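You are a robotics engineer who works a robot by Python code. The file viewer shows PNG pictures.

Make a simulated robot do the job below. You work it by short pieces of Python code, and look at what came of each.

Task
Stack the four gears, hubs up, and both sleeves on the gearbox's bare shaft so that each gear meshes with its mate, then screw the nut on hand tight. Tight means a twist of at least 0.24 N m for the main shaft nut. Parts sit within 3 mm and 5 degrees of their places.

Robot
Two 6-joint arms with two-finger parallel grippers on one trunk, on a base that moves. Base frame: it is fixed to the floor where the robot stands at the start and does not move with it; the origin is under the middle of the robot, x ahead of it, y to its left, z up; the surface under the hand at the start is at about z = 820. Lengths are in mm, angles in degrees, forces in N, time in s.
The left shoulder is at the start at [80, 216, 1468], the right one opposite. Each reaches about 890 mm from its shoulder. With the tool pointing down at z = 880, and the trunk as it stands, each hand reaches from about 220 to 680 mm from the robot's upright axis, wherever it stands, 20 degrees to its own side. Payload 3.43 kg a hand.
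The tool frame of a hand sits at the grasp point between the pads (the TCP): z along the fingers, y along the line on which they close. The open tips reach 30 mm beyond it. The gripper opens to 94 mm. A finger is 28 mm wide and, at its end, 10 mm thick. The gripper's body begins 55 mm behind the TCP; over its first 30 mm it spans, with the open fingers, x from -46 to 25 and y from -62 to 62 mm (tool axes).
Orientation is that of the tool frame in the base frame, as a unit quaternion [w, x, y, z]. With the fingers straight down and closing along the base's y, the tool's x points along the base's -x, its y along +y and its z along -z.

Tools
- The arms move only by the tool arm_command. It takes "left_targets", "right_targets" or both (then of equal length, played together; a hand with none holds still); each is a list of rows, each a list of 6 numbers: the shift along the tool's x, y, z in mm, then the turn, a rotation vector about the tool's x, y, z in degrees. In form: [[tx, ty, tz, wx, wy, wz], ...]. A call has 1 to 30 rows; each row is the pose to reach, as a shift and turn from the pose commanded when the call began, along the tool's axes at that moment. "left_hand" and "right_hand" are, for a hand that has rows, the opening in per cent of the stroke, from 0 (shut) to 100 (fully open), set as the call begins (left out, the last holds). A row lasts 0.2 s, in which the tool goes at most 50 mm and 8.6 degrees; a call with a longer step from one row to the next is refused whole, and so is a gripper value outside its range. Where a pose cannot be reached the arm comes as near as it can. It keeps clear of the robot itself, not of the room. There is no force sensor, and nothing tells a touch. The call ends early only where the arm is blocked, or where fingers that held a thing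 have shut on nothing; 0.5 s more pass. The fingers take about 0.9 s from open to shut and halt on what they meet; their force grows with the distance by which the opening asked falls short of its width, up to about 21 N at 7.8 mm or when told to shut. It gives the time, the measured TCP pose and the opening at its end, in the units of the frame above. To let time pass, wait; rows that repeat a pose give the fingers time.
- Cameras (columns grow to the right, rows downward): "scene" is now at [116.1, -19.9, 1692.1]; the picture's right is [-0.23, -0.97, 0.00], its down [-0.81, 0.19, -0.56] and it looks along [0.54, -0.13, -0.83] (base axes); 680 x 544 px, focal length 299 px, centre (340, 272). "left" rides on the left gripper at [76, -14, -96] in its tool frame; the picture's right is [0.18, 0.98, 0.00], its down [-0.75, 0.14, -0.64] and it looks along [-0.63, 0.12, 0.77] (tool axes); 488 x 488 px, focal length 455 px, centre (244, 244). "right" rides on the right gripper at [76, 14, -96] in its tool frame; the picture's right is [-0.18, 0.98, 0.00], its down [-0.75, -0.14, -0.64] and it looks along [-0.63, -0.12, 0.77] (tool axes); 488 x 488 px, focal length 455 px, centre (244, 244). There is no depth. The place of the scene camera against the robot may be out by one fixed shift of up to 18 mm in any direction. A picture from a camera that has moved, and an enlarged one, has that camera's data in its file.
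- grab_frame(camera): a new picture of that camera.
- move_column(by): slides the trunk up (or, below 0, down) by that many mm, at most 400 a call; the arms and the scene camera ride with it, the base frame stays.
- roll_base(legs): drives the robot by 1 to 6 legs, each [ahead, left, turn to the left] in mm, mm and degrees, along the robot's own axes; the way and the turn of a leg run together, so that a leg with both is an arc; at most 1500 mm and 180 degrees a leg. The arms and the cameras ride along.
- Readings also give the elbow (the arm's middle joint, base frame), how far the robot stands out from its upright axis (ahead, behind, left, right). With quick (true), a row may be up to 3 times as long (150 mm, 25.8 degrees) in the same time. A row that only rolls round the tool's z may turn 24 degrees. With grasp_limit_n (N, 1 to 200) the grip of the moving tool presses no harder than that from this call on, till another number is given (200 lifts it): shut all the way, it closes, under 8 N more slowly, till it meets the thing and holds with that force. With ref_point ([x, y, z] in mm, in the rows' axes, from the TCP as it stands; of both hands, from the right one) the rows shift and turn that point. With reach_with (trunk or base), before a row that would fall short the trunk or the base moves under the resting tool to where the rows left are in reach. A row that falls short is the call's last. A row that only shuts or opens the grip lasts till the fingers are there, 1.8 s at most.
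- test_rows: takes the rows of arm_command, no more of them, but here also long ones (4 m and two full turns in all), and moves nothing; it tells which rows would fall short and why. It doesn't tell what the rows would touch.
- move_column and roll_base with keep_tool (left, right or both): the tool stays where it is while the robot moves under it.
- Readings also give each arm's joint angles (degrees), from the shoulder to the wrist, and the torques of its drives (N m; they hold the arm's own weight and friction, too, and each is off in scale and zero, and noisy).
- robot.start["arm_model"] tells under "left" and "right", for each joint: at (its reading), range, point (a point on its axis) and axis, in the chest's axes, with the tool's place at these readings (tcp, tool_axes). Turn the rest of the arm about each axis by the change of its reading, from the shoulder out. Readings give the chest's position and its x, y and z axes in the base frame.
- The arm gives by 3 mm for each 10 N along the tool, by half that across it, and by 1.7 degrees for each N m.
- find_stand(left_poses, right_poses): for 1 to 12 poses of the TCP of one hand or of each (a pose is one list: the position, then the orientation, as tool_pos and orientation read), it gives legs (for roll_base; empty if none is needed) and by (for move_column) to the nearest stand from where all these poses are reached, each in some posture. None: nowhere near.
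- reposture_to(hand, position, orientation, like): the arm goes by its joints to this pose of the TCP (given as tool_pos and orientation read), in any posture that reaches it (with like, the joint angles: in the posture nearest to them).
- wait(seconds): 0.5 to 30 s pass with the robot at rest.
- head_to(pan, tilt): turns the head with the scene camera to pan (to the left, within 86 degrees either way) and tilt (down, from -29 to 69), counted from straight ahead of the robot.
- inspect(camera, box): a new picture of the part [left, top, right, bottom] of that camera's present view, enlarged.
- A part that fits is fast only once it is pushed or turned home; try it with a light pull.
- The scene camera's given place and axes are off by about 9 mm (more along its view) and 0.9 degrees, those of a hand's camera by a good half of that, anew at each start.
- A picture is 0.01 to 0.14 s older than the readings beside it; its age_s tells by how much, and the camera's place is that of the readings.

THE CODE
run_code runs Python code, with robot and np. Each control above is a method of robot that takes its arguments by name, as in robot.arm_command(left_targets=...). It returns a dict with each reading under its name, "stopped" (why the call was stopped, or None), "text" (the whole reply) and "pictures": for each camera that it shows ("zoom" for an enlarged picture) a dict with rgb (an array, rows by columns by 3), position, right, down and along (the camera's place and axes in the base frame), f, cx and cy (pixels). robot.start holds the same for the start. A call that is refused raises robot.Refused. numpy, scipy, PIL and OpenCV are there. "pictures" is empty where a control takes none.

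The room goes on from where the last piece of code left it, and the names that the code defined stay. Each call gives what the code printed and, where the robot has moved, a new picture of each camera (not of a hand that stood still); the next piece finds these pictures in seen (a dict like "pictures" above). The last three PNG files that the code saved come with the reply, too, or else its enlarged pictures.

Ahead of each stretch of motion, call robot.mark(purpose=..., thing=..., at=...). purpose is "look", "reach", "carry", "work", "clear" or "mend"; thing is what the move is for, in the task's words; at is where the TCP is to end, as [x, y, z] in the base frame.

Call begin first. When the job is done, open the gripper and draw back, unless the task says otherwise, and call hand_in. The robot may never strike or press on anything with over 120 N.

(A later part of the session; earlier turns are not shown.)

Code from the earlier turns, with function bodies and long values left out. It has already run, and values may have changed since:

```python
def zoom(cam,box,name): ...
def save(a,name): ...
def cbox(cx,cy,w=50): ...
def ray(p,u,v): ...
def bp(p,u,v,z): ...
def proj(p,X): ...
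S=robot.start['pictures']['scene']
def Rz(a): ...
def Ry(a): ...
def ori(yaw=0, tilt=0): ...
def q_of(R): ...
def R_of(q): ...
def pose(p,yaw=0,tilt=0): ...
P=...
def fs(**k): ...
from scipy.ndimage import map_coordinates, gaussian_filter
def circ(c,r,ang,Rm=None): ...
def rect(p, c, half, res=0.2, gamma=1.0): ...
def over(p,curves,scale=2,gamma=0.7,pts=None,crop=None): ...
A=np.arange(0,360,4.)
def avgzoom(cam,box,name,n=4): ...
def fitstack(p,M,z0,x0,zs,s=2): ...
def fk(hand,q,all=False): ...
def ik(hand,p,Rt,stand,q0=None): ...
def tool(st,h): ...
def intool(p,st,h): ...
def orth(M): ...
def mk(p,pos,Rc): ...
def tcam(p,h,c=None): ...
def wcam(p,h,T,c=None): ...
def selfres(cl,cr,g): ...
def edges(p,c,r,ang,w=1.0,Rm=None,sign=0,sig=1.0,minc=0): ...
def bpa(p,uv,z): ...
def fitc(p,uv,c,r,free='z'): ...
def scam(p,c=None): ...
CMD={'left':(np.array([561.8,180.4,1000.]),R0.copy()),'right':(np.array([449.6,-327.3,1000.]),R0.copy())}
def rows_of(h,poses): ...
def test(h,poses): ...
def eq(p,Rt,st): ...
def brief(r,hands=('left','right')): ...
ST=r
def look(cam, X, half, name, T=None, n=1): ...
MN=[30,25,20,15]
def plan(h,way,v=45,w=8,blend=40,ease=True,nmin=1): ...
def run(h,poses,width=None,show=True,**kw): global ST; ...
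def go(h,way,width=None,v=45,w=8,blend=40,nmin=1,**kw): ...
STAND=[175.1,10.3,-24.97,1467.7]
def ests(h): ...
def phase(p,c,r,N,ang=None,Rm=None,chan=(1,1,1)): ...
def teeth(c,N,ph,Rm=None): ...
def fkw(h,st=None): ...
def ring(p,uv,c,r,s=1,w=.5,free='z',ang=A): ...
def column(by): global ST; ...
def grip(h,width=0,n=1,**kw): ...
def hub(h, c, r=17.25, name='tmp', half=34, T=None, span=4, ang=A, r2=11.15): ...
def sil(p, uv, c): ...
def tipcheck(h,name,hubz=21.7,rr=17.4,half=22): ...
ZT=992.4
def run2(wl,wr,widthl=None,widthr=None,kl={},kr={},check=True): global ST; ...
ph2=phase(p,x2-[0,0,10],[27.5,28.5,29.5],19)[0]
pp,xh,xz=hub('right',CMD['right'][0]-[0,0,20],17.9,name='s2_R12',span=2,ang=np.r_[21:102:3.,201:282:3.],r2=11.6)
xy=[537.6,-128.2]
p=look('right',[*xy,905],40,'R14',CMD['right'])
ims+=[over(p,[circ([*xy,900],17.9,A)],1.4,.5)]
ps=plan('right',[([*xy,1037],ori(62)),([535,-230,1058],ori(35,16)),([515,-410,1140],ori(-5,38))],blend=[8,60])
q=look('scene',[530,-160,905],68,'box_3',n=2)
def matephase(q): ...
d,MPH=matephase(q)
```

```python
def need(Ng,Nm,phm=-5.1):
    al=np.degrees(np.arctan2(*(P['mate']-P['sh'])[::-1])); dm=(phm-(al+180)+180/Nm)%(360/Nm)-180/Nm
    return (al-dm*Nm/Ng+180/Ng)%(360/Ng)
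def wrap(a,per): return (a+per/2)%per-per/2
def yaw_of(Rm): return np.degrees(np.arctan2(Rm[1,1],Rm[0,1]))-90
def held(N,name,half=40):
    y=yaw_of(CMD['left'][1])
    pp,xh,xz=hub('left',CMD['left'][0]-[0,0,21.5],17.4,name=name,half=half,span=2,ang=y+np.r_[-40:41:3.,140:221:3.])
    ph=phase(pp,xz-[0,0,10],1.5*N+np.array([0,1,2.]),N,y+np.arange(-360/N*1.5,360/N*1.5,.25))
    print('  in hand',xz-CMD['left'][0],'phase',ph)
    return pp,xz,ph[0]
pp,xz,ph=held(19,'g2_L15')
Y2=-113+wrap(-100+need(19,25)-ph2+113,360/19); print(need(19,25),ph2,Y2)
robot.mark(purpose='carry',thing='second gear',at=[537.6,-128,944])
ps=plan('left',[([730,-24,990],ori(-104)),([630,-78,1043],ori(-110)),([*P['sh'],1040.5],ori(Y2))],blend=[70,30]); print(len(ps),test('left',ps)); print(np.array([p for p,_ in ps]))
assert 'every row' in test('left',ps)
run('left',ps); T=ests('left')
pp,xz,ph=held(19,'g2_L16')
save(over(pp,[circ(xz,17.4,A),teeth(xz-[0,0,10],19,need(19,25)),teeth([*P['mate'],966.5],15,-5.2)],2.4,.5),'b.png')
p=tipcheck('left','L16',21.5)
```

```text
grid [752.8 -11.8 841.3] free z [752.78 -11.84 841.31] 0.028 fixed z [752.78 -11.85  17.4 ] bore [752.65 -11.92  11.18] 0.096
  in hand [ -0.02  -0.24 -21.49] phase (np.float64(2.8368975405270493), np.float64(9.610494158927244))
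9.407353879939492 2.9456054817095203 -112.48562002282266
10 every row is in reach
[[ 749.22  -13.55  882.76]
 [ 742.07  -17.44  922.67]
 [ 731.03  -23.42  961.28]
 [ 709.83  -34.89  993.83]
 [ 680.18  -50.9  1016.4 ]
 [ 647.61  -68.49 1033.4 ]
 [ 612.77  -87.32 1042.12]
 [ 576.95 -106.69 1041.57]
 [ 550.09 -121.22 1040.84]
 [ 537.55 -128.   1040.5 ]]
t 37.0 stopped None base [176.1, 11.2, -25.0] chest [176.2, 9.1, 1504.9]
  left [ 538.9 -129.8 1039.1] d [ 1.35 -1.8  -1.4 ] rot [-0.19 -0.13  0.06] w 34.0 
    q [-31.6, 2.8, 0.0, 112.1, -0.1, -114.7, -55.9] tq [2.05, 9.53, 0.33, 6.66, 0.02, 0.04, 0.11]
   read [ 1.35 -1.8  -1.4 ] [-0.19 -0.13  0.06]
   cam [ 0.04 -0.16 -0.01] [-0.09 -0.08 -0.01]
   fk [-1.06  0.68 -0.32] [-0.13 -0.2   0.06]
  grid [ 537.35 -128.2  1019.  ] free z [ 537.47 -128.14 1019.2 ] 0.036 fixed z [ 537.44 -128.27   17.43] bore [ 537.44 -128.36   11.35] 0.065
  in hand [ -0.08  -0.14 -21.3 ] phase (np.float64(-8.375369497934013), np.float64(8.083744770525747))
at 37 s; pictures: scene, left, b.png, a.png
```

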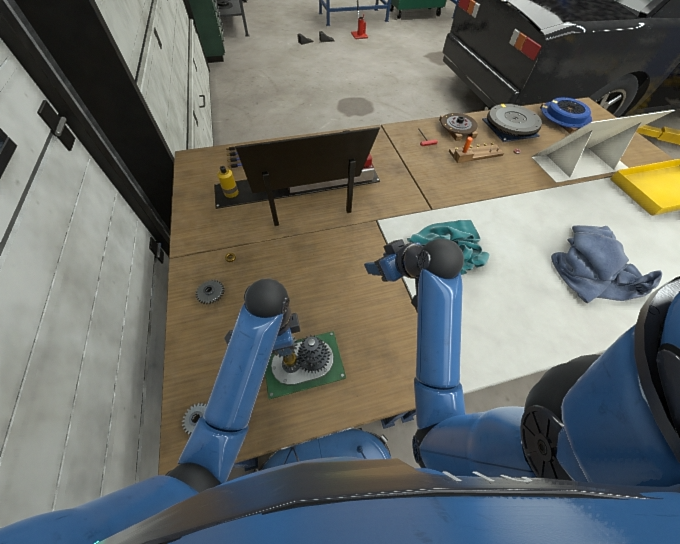

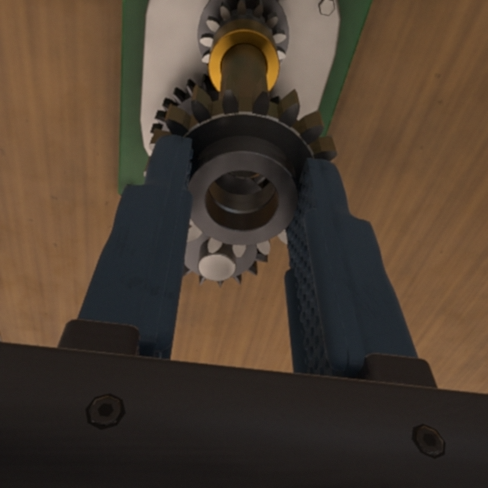

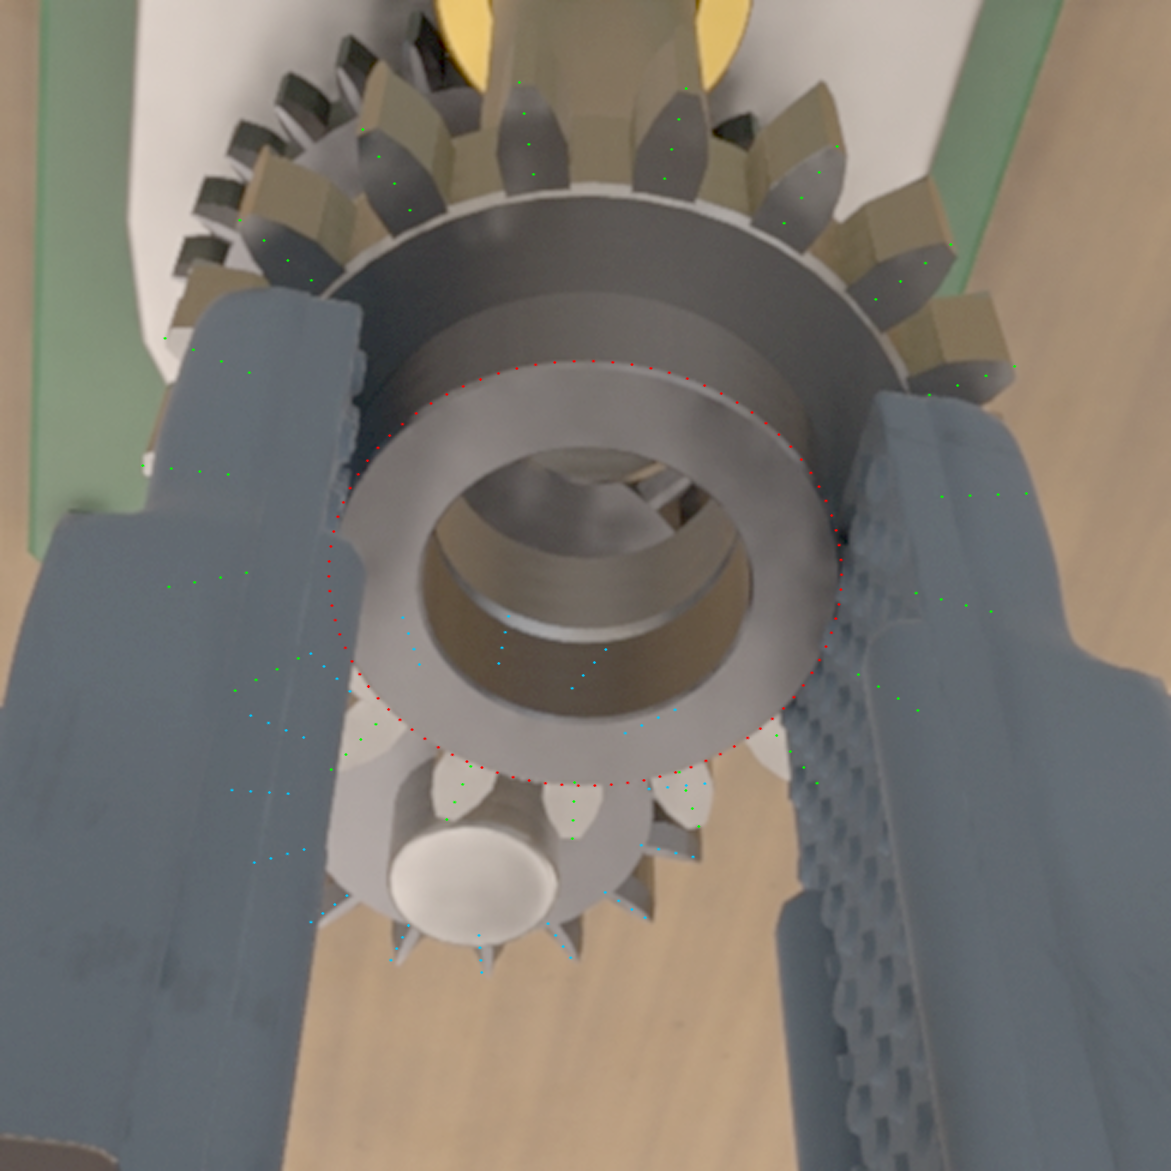

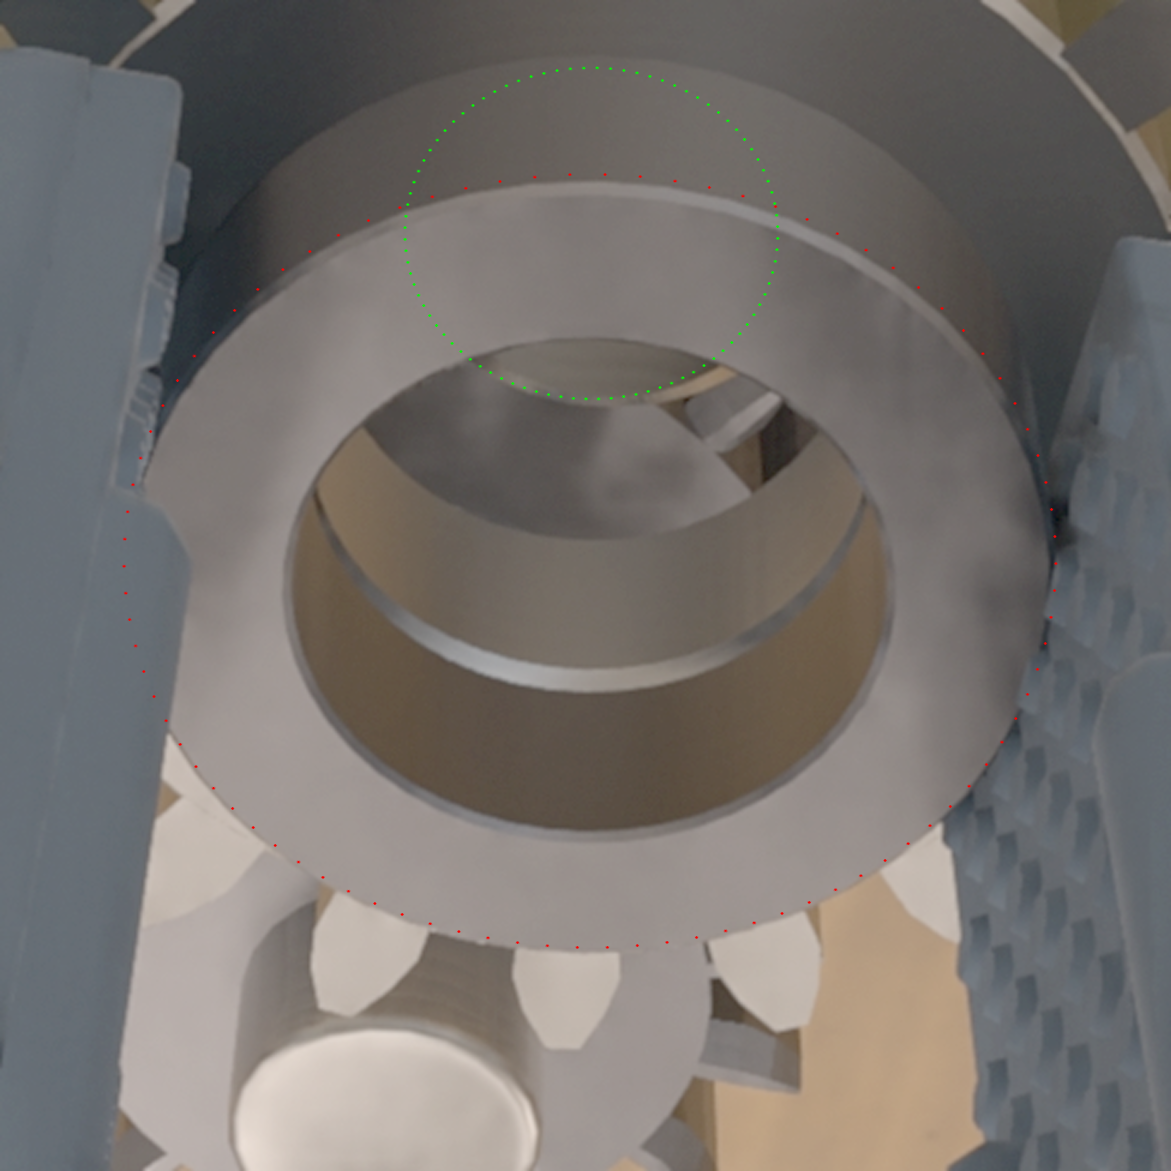

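```python
xy=[538.15,-127.85]; Y2=-112.9
run('left',[(np.array([*xy,z]),ori(Y2)) for z in (1037,1030,1022,1014,1005,993,979,967,959,954,949.5,946,944.3)])
T=ests('left')
p=look('left',[*xy,918],44,'L17',CMD['left'],n=2)
save(over(p,[circ([*xy,944.3-21.4],17.4,A),teeth([*xy,944.3-31.4],19,9),teeth([*P['sh'],870.5],14,3),teeth([*P['mate'],934.5],20,-5.2)],2.4,.5),'a.png')
```

```text
t 39.8 stopped None base [176.1, 11.2, -25.0] chest [176.2, 9.2, 1504.9]
  left [ 539.3 -129.2  945.7] d [ 1.15 -1.35  1.4 ] rot [-0.16  0.03  0.06] w 34.0 
    q [-31.4, 0.5, 0.0, 97.4, 0.1, -97.7, -56.6] tq [1.5, 9.03, 0.36, 6.3, -0.21, 0.18, 0.12]
   read [ 1.15 -1.35  1.4 ] [-0.16  0.03  0.06]
   cam [1.58 0.57 1.06] [-0.11  0.06  0.  ]
   fk [-0.32 -0.43  0.83] [-0.23 -0.04 -0.08]
at 40 s; pictures: scene, left, a.png
```

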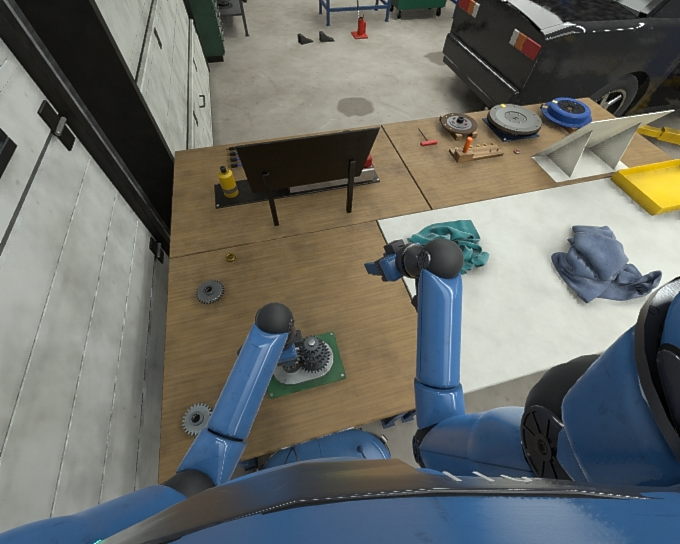

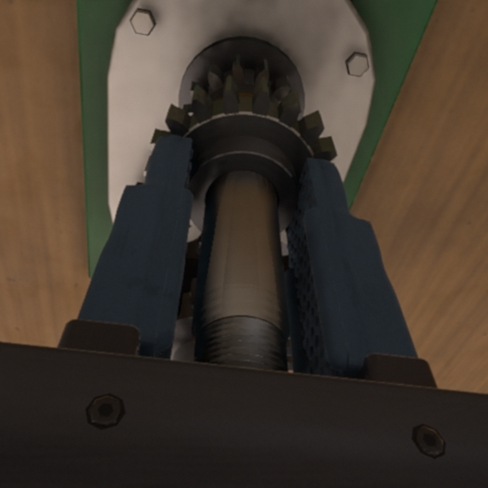

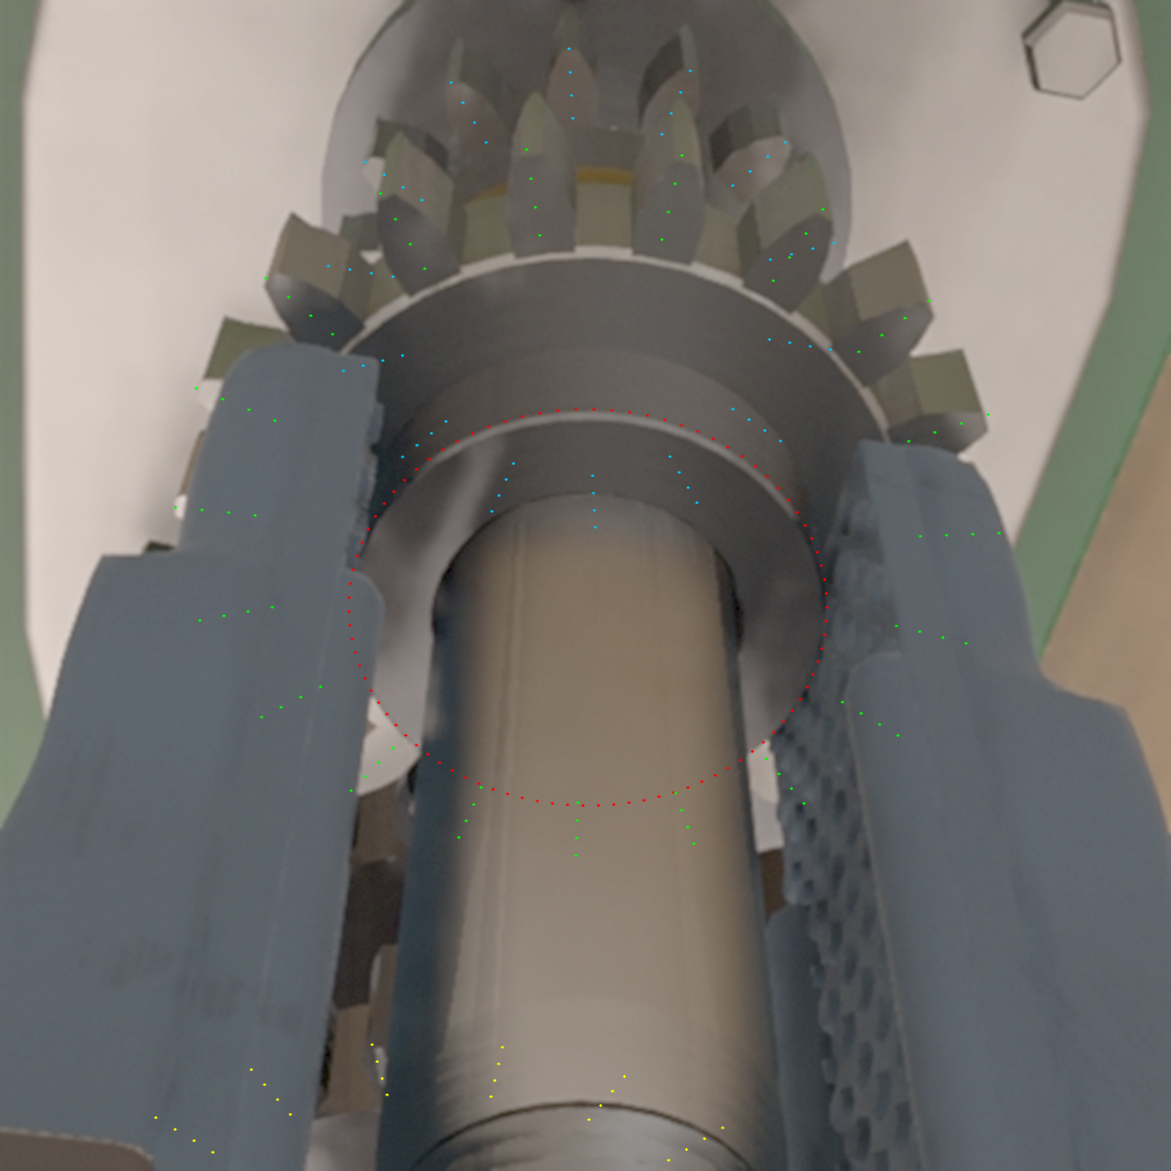

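```python
robot.mark(purpose='clear',thing='second gear',at=[538,-128,1035])
grip('left',46)
p=look('left',[*xy,918],44,'L18',CMD['left'],n=2)
save(over(p,[circ([*P['sh'],922.5],17.4,A),teeth([*P['sh'],912.5],19,9),teeth([*P['sh'],870.5],14,3)],2,.5),'a.png')
P['g3']=np.array([572.7,148.2])
robot.mark(purpose='reach',thing='third gear',at=[572.7,148.2,863])
ps=plan('left',[([*xy,1035],ori(Y2)),([548,-50,1035],ori(-109)),([570,135,950],ori(-100)),([*P['g3'],890],ori(-100))],blend=[8,50,40]); print(len(ps),test('left',ps+[(np.array([*P['g3'],862]),ori(-100))]))
assert 'every row' in test('left',ps)
run('left',ps,56)
p,x3,xz3=hub('left',[*P['g3'],841.5],17.4,name='g3_L19',half=48)
for N in (23,24,25): print(N,phase(p,x3-[0,0,10],[35,36,37],N))
ph3=phase(p,x3-[0,0,10],[35,36,37],24)[0]
save(over(p,[circ(x3,17.4,A),teeth(x3-[0,0,10],24,ph3)],2,.5),'b.png')
q=look('scene',[530,-155,905],70,'box_4',n=2); d,MPH=matephase(q)
save(over(q,[teeth(np.r_[P['mate'],966.5]+d,15,MPH[3]),circ(np.r_[P['sh'],922.5]+d,17.4,A),circ(np.r_[P['sh'],912.5]+d,31.5,A),circ(np.r_[P['sh'],ZT]+d,8,A)],2,.55),'c.png')
```

```text
t 40.6 stopped None base [176.2, 11.2, -25.0] chest [176.5, 9.4, 1504.9]
  left [ 538.7 -128.6  944.3] d [ 0.55 -0.75  0.  ] rot [-0.16  0.03  0.31] w 45.9 
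    q [-31.2, 0.5, 0.0, 97.3, 0.0, -97.7, -56.7] tq [1.01, 8.51, 0.41, 6.34, -0.06, 0.04, 0.15]
11 every row is in reach
t 43.3 stopped None base [176.1, 11.2, -25.0] chest [176.0, 9.4, 1504.9]
  left [573.5 148.1 889.8] d [ 0.8 -0.1 -0.2] rot [-0.05  0.41  0.02] w 55.7 
    q [19.4, -18.3, 0.0, 105.2, 0.0, -87.2, -94.4] tq [0.91, 1.17, 0.36, 6.65, -0.15, 0.03, 0.16]
  grid [573.5 148.6 841.5] free z [573.52 148.28 840.94] 0.031 fixed z [573.52 148.59  17.33] bore [573.42 148.6   11.13] 0.049
23 (np.float64(-4.028882231660444), np.float64(0.9664062310635485))
24 (np.float64(0.9904929726840481), np.float64(10.545097734335284))
25 (np.float64(5.52084594366677), np.float64(0.37788235972828793))
scene shift [-1.4  0.6  0. ] mate phases [-4.21 -3.83 -4.07 -3.36]
at 43 s; pictures: scene, left, a.png, b.png, c.png
```

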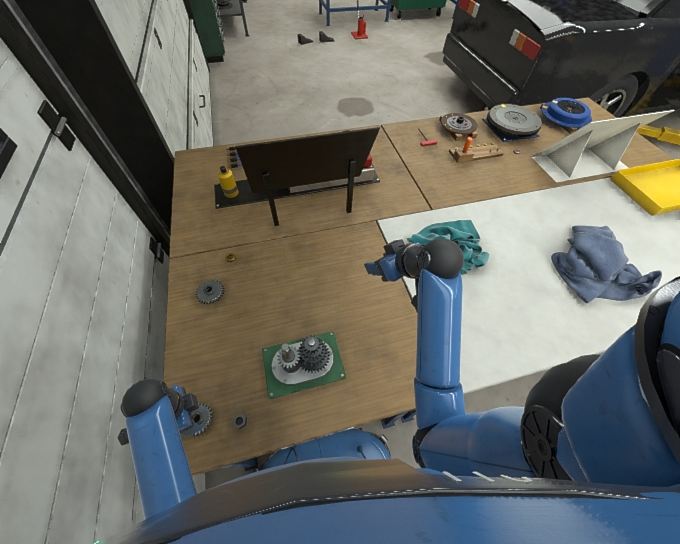

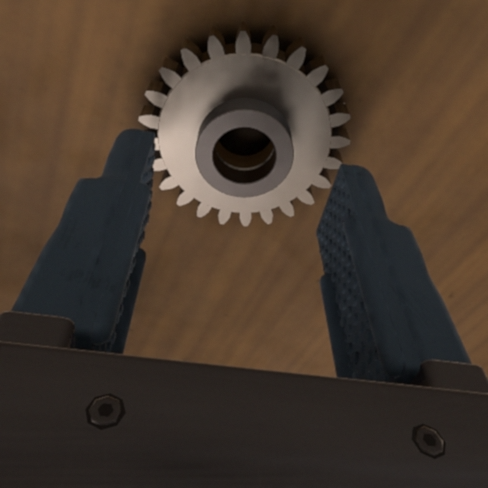

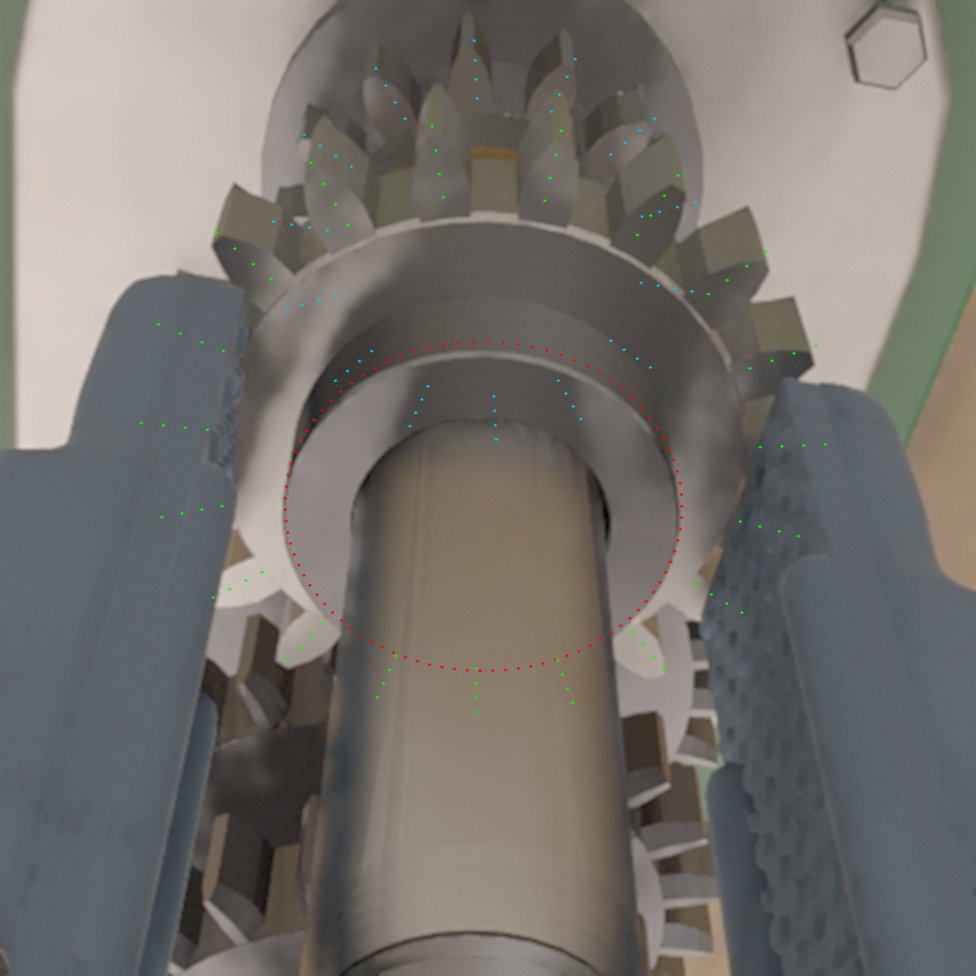

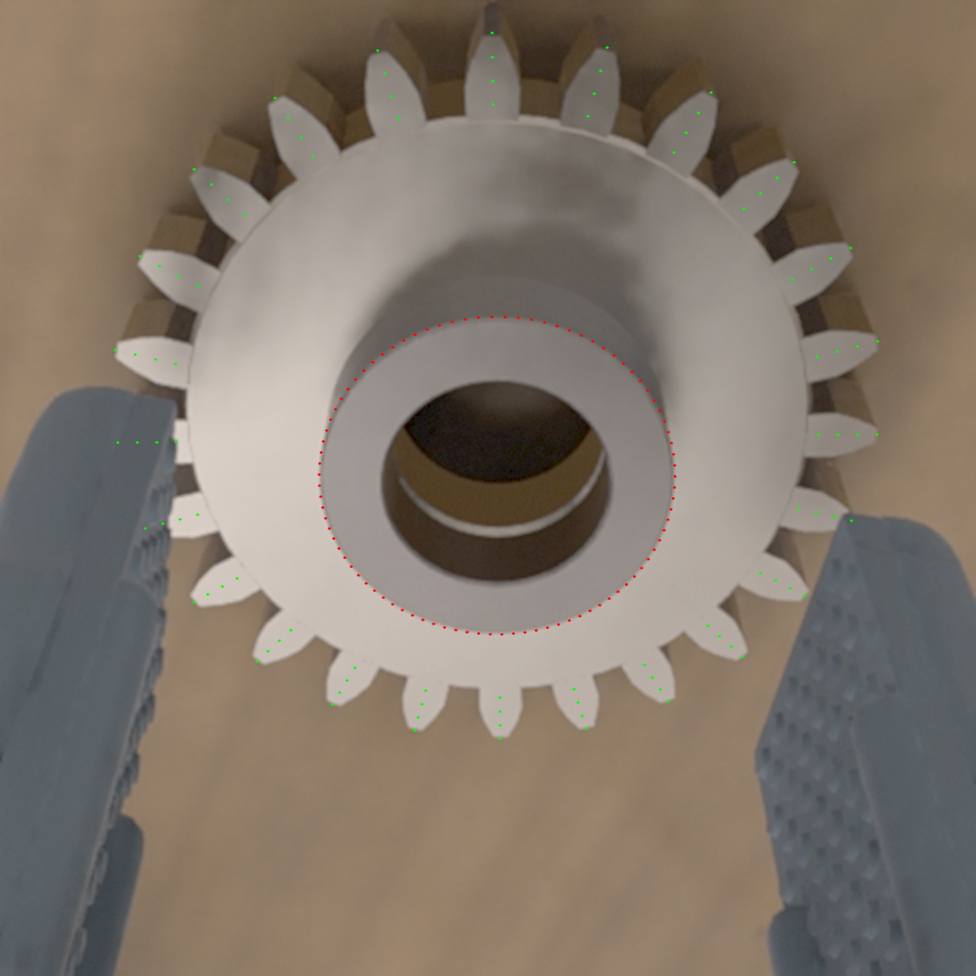

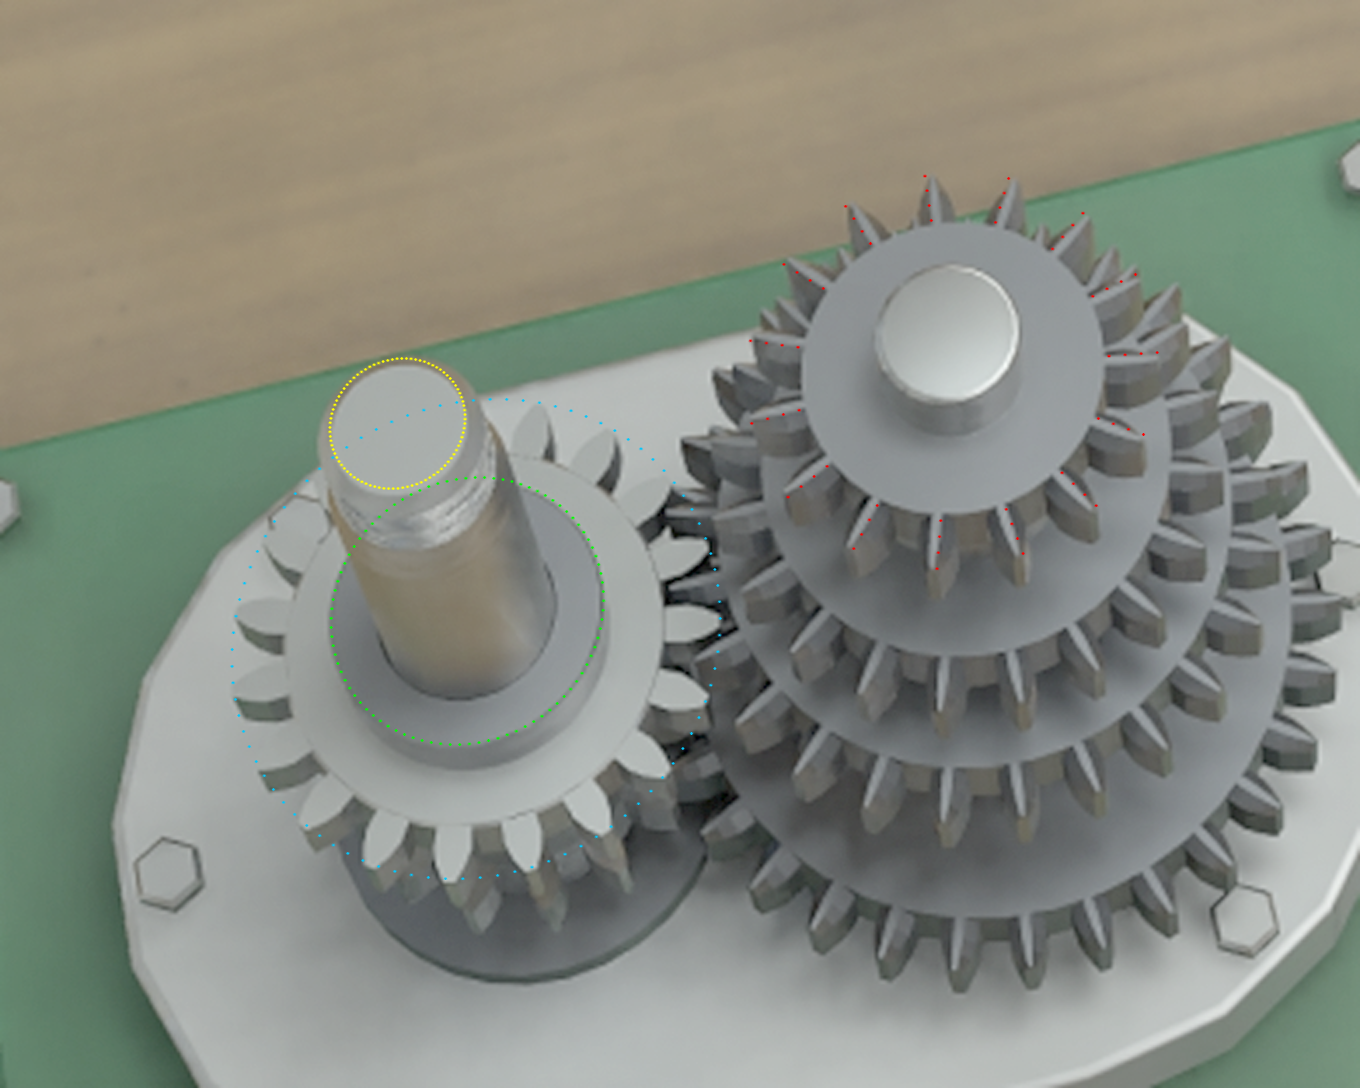

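```python
P['mate']=P['sh']+[-26.6,-60.7]
P['g3']=np.array([573.5,148.4])
go('left',[([*P['g3'],862.6],ori(-100))],v=16)
grip('left',26); assert 32<ST['left_width']<36
pp,xz,ph=held(24,'g3_L20',46); assert np.linalg.norm((xz-CMD['left'][0])[:2])<1.5
Y3=-105+wrap(-100+need(24,20,-4.95)-ph3+105,15); print(need(24,20,-4.95),ph3,Y3)
robot.mark(purpose='carry',thing='third gear',at=[537.8,-128,966])
xy=[537.8,-128.0]
ps=plan('left',[([570,122,990],ori(-101)),([551,-25,1040],ori(-102)),([*xy,1040.5],ori(Y3))],blend=[70,30]); print(len(ps),test('left',ps)); print(np.array([p for p,_ in ps]))
assert 'every row' in test('left',ps)
run('left',ps); T=ests('left')
pp,xz,ph=held(24,'g3_L21',46)
save(over(pp,[circ(xz,17.4,A),teeth(xz-[0,0,10],24,need(24,20,-4.95))],2,.5),'b.png')
p=tipcheck('left','L21',21.5)
```

```text
t 44.2 stopped None base [176.1, 11.2, -25.0] chest [176.4, 9.3, 1504.9]
  left [574.  148.  862.6] d [ 0.5 -0.4  0. ] rot [0.03 0.32 0.02] w 55.7 
    q [19.3, -17.2, 0.0, 99.3, 0.0, -82.4, -94.4] tq [1.59, 1.18, 0.41, 6.36, -0.04, -0.05, 0.1]
t 44.9 stopped None base [176.1, 11.2, -25.0] chest [176.2, 9.3, 1504.9]
  left [573.9 148.2 862.5] d [ 0.4 -0.2 -0.1] rot [-0.41 -0.05  0.02] w 35.0 
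    q [19.6, -17.4, 0.0, 99.5, 0.3, -81.9, -94.6] tq [1.23, 1.79, 0.36, 6.17, -0.02, -0.19, 0.09]
  grid [573.5 148.4 841.1] free z [573.57 148.16 840.71] 0.037 fixed z [573.57 148.43  17.34] bore [573.44 148.24  11.16] 0.067
  in hand [  0.07  -0.24 -21.89] phase (np.float64(1.0211796690198671), np.float64(9.383896806207913))
13.24094420129272 0.9904929726840481 -102.74954877139133
10 every row is in reach
[[ 572.91  143.94  884.12]
 [ 571.72  135.    927.16]
 [ 569.55  118.39  967.54]
 [ 565.5    87.15  997.77]
 [ 560.35   47.33 1015.4 ]
 [ 555.01    6.01 1029.45]
 [ 549.54  -36.44 1039.14]
 [ 543.95  -80.02 1040.27]
 [ 539.76 -112.73 1040.43]
 [ 537.8  -128.   1040.5 ]]
t 47.4 stopped None base [176.1, 11.2, -25.0] chest [176.6, 9.0, 1504.9]
  left [ 538.8 -128.5 1038.6] d [ 1.  -0.5 -1.9] rot [ 0.09  0.07 -0.07] w 35.0 
    q [-31.5, 3.1, 0.0, 111.8, -0.1, -114.9, -46.4] tq [1.07, 10.4, 0.41, 7.57, -0.15, -0.07, 0.08]
   read [ 1.  -0.5 -1.9] [ 0.09  0.07 -0.07]
   cam [ 2.72  0.17 -1.3 ] [ 0.15  0.12 -0.09]
   fk [-0.15  0.05 -0.03] [ 0.04 -0.09 -0.08]
  grid [ 537.8 -128.  1019. ] free z [ 537.85 -128.18 1018.73] 0.042 fixed z [ 537.86 -127.99   17.36] bore [ 537.79 -128.21   11.34] 0.069
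  in hand [  0.05  -0.18 -21.77] phase (np.float64(-3.122113363639262), np.float64(2.426435020326698))
at 47 s; pictures: scene, left, b.png, a.png
```

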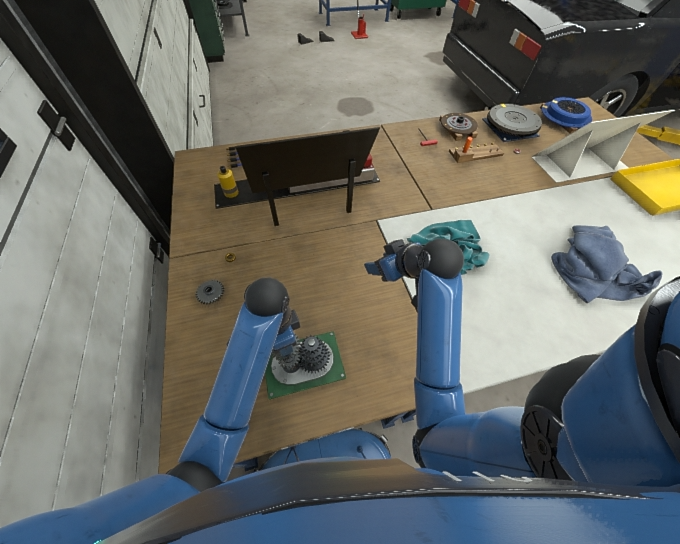

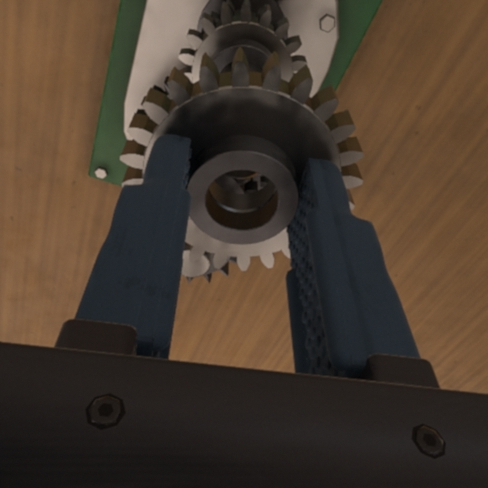

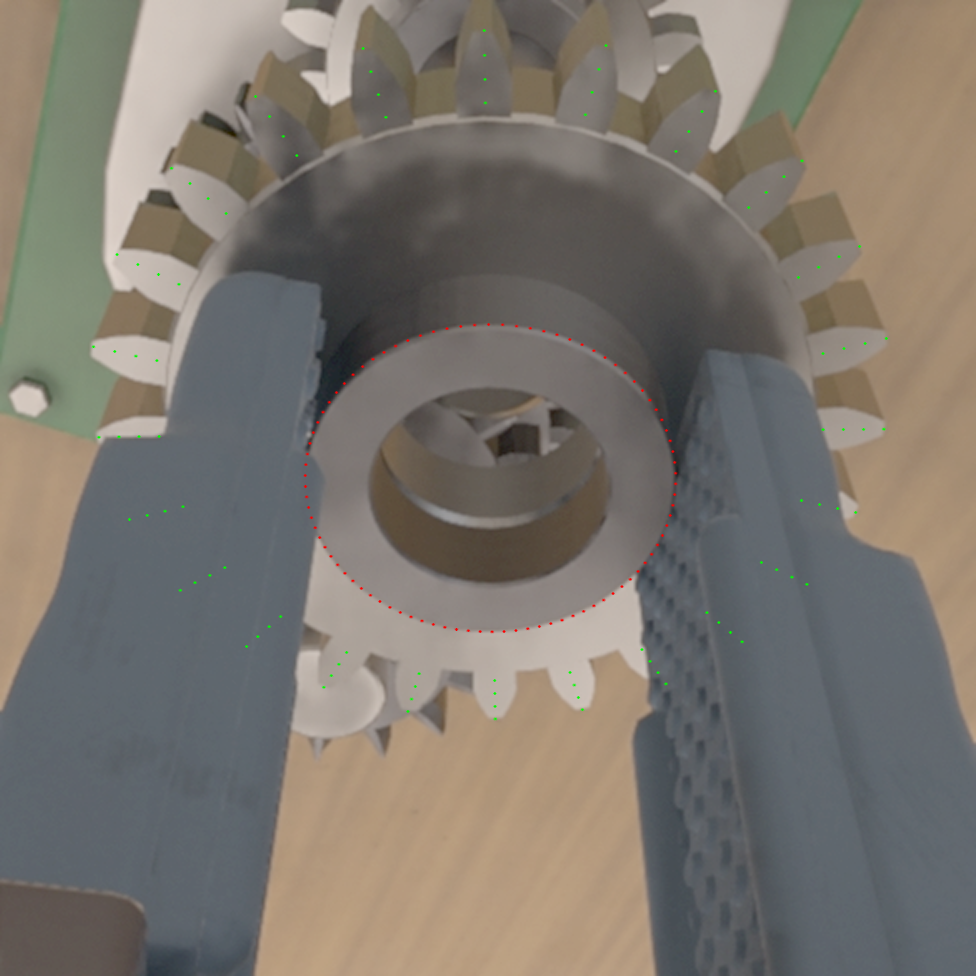

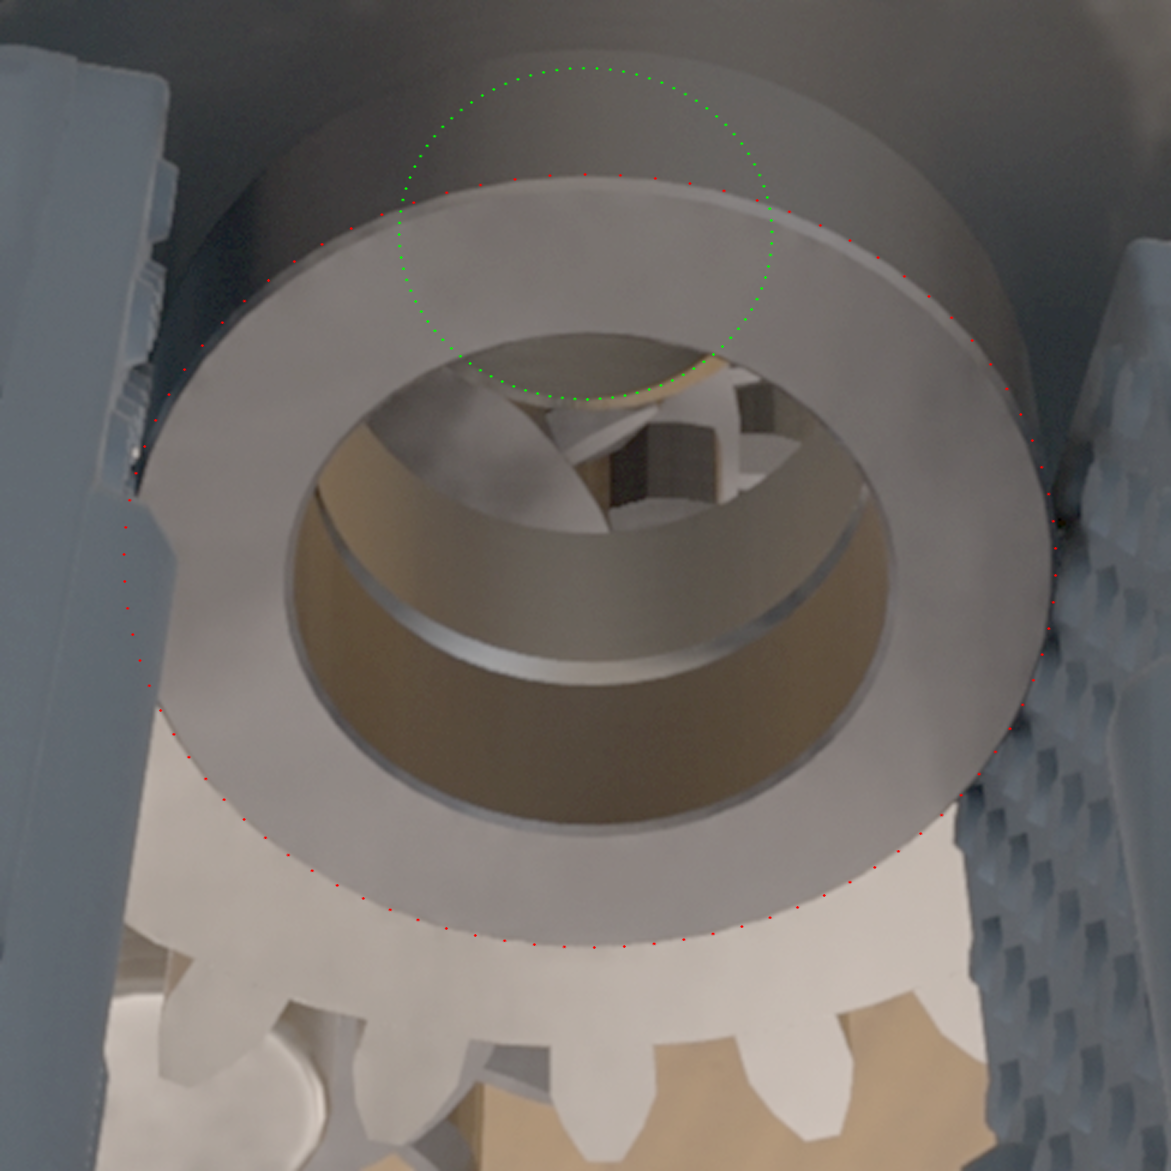

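```python
xy=[537.8,-127.9]
run('left',[(np.array([*xy,z]),ori(Y3)) for z in (1037,1030,1022,1014,1006,997,988,981,976,972,968.5,966.6)])
T=ests('left')
p=look('left',[*xy,940],48,'L22',CMD['left'],n=2)
x,e,E=ring(p,proj(p,circ([*P['sh'],ZT],8,A)),[*P['sh'],ZT],8,w=.9,ang=Y3+np.arange(100,260,3.)); print('tip',x,e)
save(over(p,[circ([*xy,966.6-21.75],17.4,A),teeth([*xy,966.6-31.75],24,13.24),circ([*P['sh'],ZT],8,A),teeth([*P['mate'],966.5],15,-5.)],2.4,.5),'a.png')
def tri(obs):
    Am=np.zeros((3,3));b=np.zeros(3)
    for p_,uv in obs:
        o,d_=ray(p_,*uv); d_=d_/np.linalg.norm(d_); Q=np.eye(3)-np.outer(d_,d_); Am+=Q; b+=Q@o
    return np.linalg.solve(Am,b)
S2=scam(robot.grab_frame(camera='scene')['pictures']['scene']); S0=scam(S)
print('board top left',tri([(S0,(357,98)),(S2,(236,141))]),'leg top',tri([(S0,(372,134)),(S2,(265,172))]),'leg foot',bp(S2,276,225,820),'board foot',bp(S2,250,190,820),'bottle',bp(S2,230,197,825))
for tilt,cz in((24,1200),(26,1230),(28,1250),(28,1230),(30,1260)):
    Rt=ori(-27,tilt); corner=np.array([*P['s1'],821])-Rz(-27)@[4.5,0,0]; tcp=corner-Rt@[14,0,30]
    print(tilt,cz,tcp,*ik('left',tcp,Rt,(*STAND[:3],cz)))
    for yw in (-55,-75):
        Rt=ori(yw,tilt); tcp=np.array([*P['sh'],1000])-Rz(yw)@[4.5,0,0]-Rt@[14,0,30]
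        for cz2 in (1420,1470): print('    at shaft',yw,cz2,*ik('left',tcp,Rt,(*STAND[:3],cz2)))
```

```text
t 49.9 stopped None base [176.1, 11.2, -25.0] chest [176.3, 9.4, 1504.9]
  left [ 538.5 -128.7  966.8] d [ 0.7 -0.8  0.2] rot [ 0.07 -0.09 -0.07] w 35.0 
    q [-31.5, 0.8, 0.0, 101.0, -0.1, -101.8, -46.5] tq [1.61, 9.58, 0.34, 7.22, -0.12, 0.27, 0.09]
   read [ 0.7 -0.8  0.2] [ 0.07 -0.09 -0.07]
   cam [ 1.6  -0.87  1.69] [ 0.   -0.04 -0.16]
   fk [ 0.06 -0.3   0.47] [ 0.04 -0.1  -0.2 ]
tip [ 537.61 -126.86  993.13] 0.043
board top left [1137.19 -348.67 1151.63] leg top [1076.76 -396.85 1049.31] leg foot [1046.62 -382.94  820.  ] board foot [1289.1  -399.78  820.  ] bottle [1295.03 -309.16  825.  ]
24 1200 [1003.95 -163.83  854.1 ] [ -1.79  65.66   0.    23.19   0.11 -64.87  -0.27] 0.0 [ 646.85   16.62 1084.68]
    at shaft -55 1420 [ -31.91   -6.02    0.    133.62   -0.78 -103.62    1.54] 0.0 [ 337.74  173.11 1055.94]
    at shaft -55 1470 [-31.91  -9.91   0.   127.35  -0.76 -93.46   1.68] 0.0 [ 324.25  193.8  1106.86]
    at shaft -75 1420 [ -25.74   -5.1     0.    132.69    9.99 -105.29  -19.75] 0.0 [ 341.36  168.49 1055.97]
    at shaft -75 1470 [-25.74  -8.96   0.   126.47   9.68 -95.36 -21.49] 0.0 [ 325.82  187.48 1106.48]
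26 1230 [1002.92 -163.3   854.1 ] [ -1.78  63.86   0.    20.95   0.13 -58.83  -0.29] 0.0 [ 643.46   18.35 1103.86]
    at shaft -55 1420 [ -31.97   -7.52    0.    134.45   -0.86 -100.96    1.58] 0.0 [ 332.55  181.09 1056.09]
    at shaft -55 1470 [-31.97 -11.34   0.   128.06  -0.84 -90.74   1.73] 0.0 [ 319.33  201.39 1107.61]
    at shaft -75 1420 [ -25.08   -6.47    0.    133.43   10.94 -102.89  -20.23] 0.0 [ 335.8   175.22 1055.96]
    at shaft -75 1470 [-25.08 -10.27   0.   127.09  10.68 -92.94 -22.14] 0.0 [ 320.33  193.69 1107.02]
28 1250 [1001.89 -162.78  854.06] [ -1.78  61.56   0.    21.48   0.14 -55.06  -0.3 ] 0.0 [ 638.69   20.78 1110.23]
    at shaft -55 1420 [-32.02  -9.04   0.   135.21  -0.94 -98.2    1.63] 0.0 [ 327.3   189.19 1056.5 ]
    at shaft -55 1470 [-32.03 -12.77   0.   128.67  -0.93 -87.93   1.8 ] 0.0 [ 314.43  209.01 1108.6 ]
    at shaft -75 1420 [ -24.39   -7.86    0.    134.1    11.93 -100.42  -20.78] 0.0 [ 330.02  181.88 1056.16]
    at shaft -75 1470 [-24.39 -11.57   0.   127.63  11.73 -90.46 -22.87] 0.0 [ 314.69  199.74 1107.76]
28 1230 [1001.89 -162.78  854.06] [ -1.78  59.09   0.    30.22   0.13 -61.32  -0.29] 0.0 [ 633.02   23.63 1075.87]
    at shaft -55 1420 [-32.02  -9.04   0.   135.21  -0.94 -98.2    1.63] 0.0 [ 327.3   189.19 1056.5 ]
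    at shaft -55 1470 [-32.03 -12.77   0.   128.67  -0.93 -87.93   1.8 ] 0.0 [ 314.43  209.01 1108.6 ]
    at shaft -75 1420 [ -24.39   -7.86    0.    134.1    11.93 -100.42  -20.78] 0.0 [ 330.02  181.88 1056.16]
    at shaft -75 1470 [-24.39 -11.57   0.   127.63  11.73 -90.46 -22.87] 0.0 [ 314.69  199.74 1107.76]
30 1260 [1000.86 -162.25  853.98] [ -1.78  58.2    0.    25.94   0.16 -54.15  -0.31] 0.0 [ 630.85   24.74 1100.75]
    at shaft -55 1420 [-32.08 -10.58   0.   135.88  -1.03 -95.33   1.69] 0.0 [ 322.01  197.39 1057.18]
    at shaft -55 1470 [-32.08 -14.21   0.   129.21  -1.03 -85.03   1.87] 0.0 [ 309.56  216.61 1109.81]
    at shaft -75 1420 [-23.68  -9.26   0.   134.68  12.95 -97.88 -21.41] 0.0 [ 324.03  188.44 1056.58]
    at shaft -75 1470 [-23.68 -12.87   0.   128.08  12.84 -87.93 -23.69] 0.0 [ 308.94  205.59 1108.67]
at 50 s; pictures: scene, left, a.png
```

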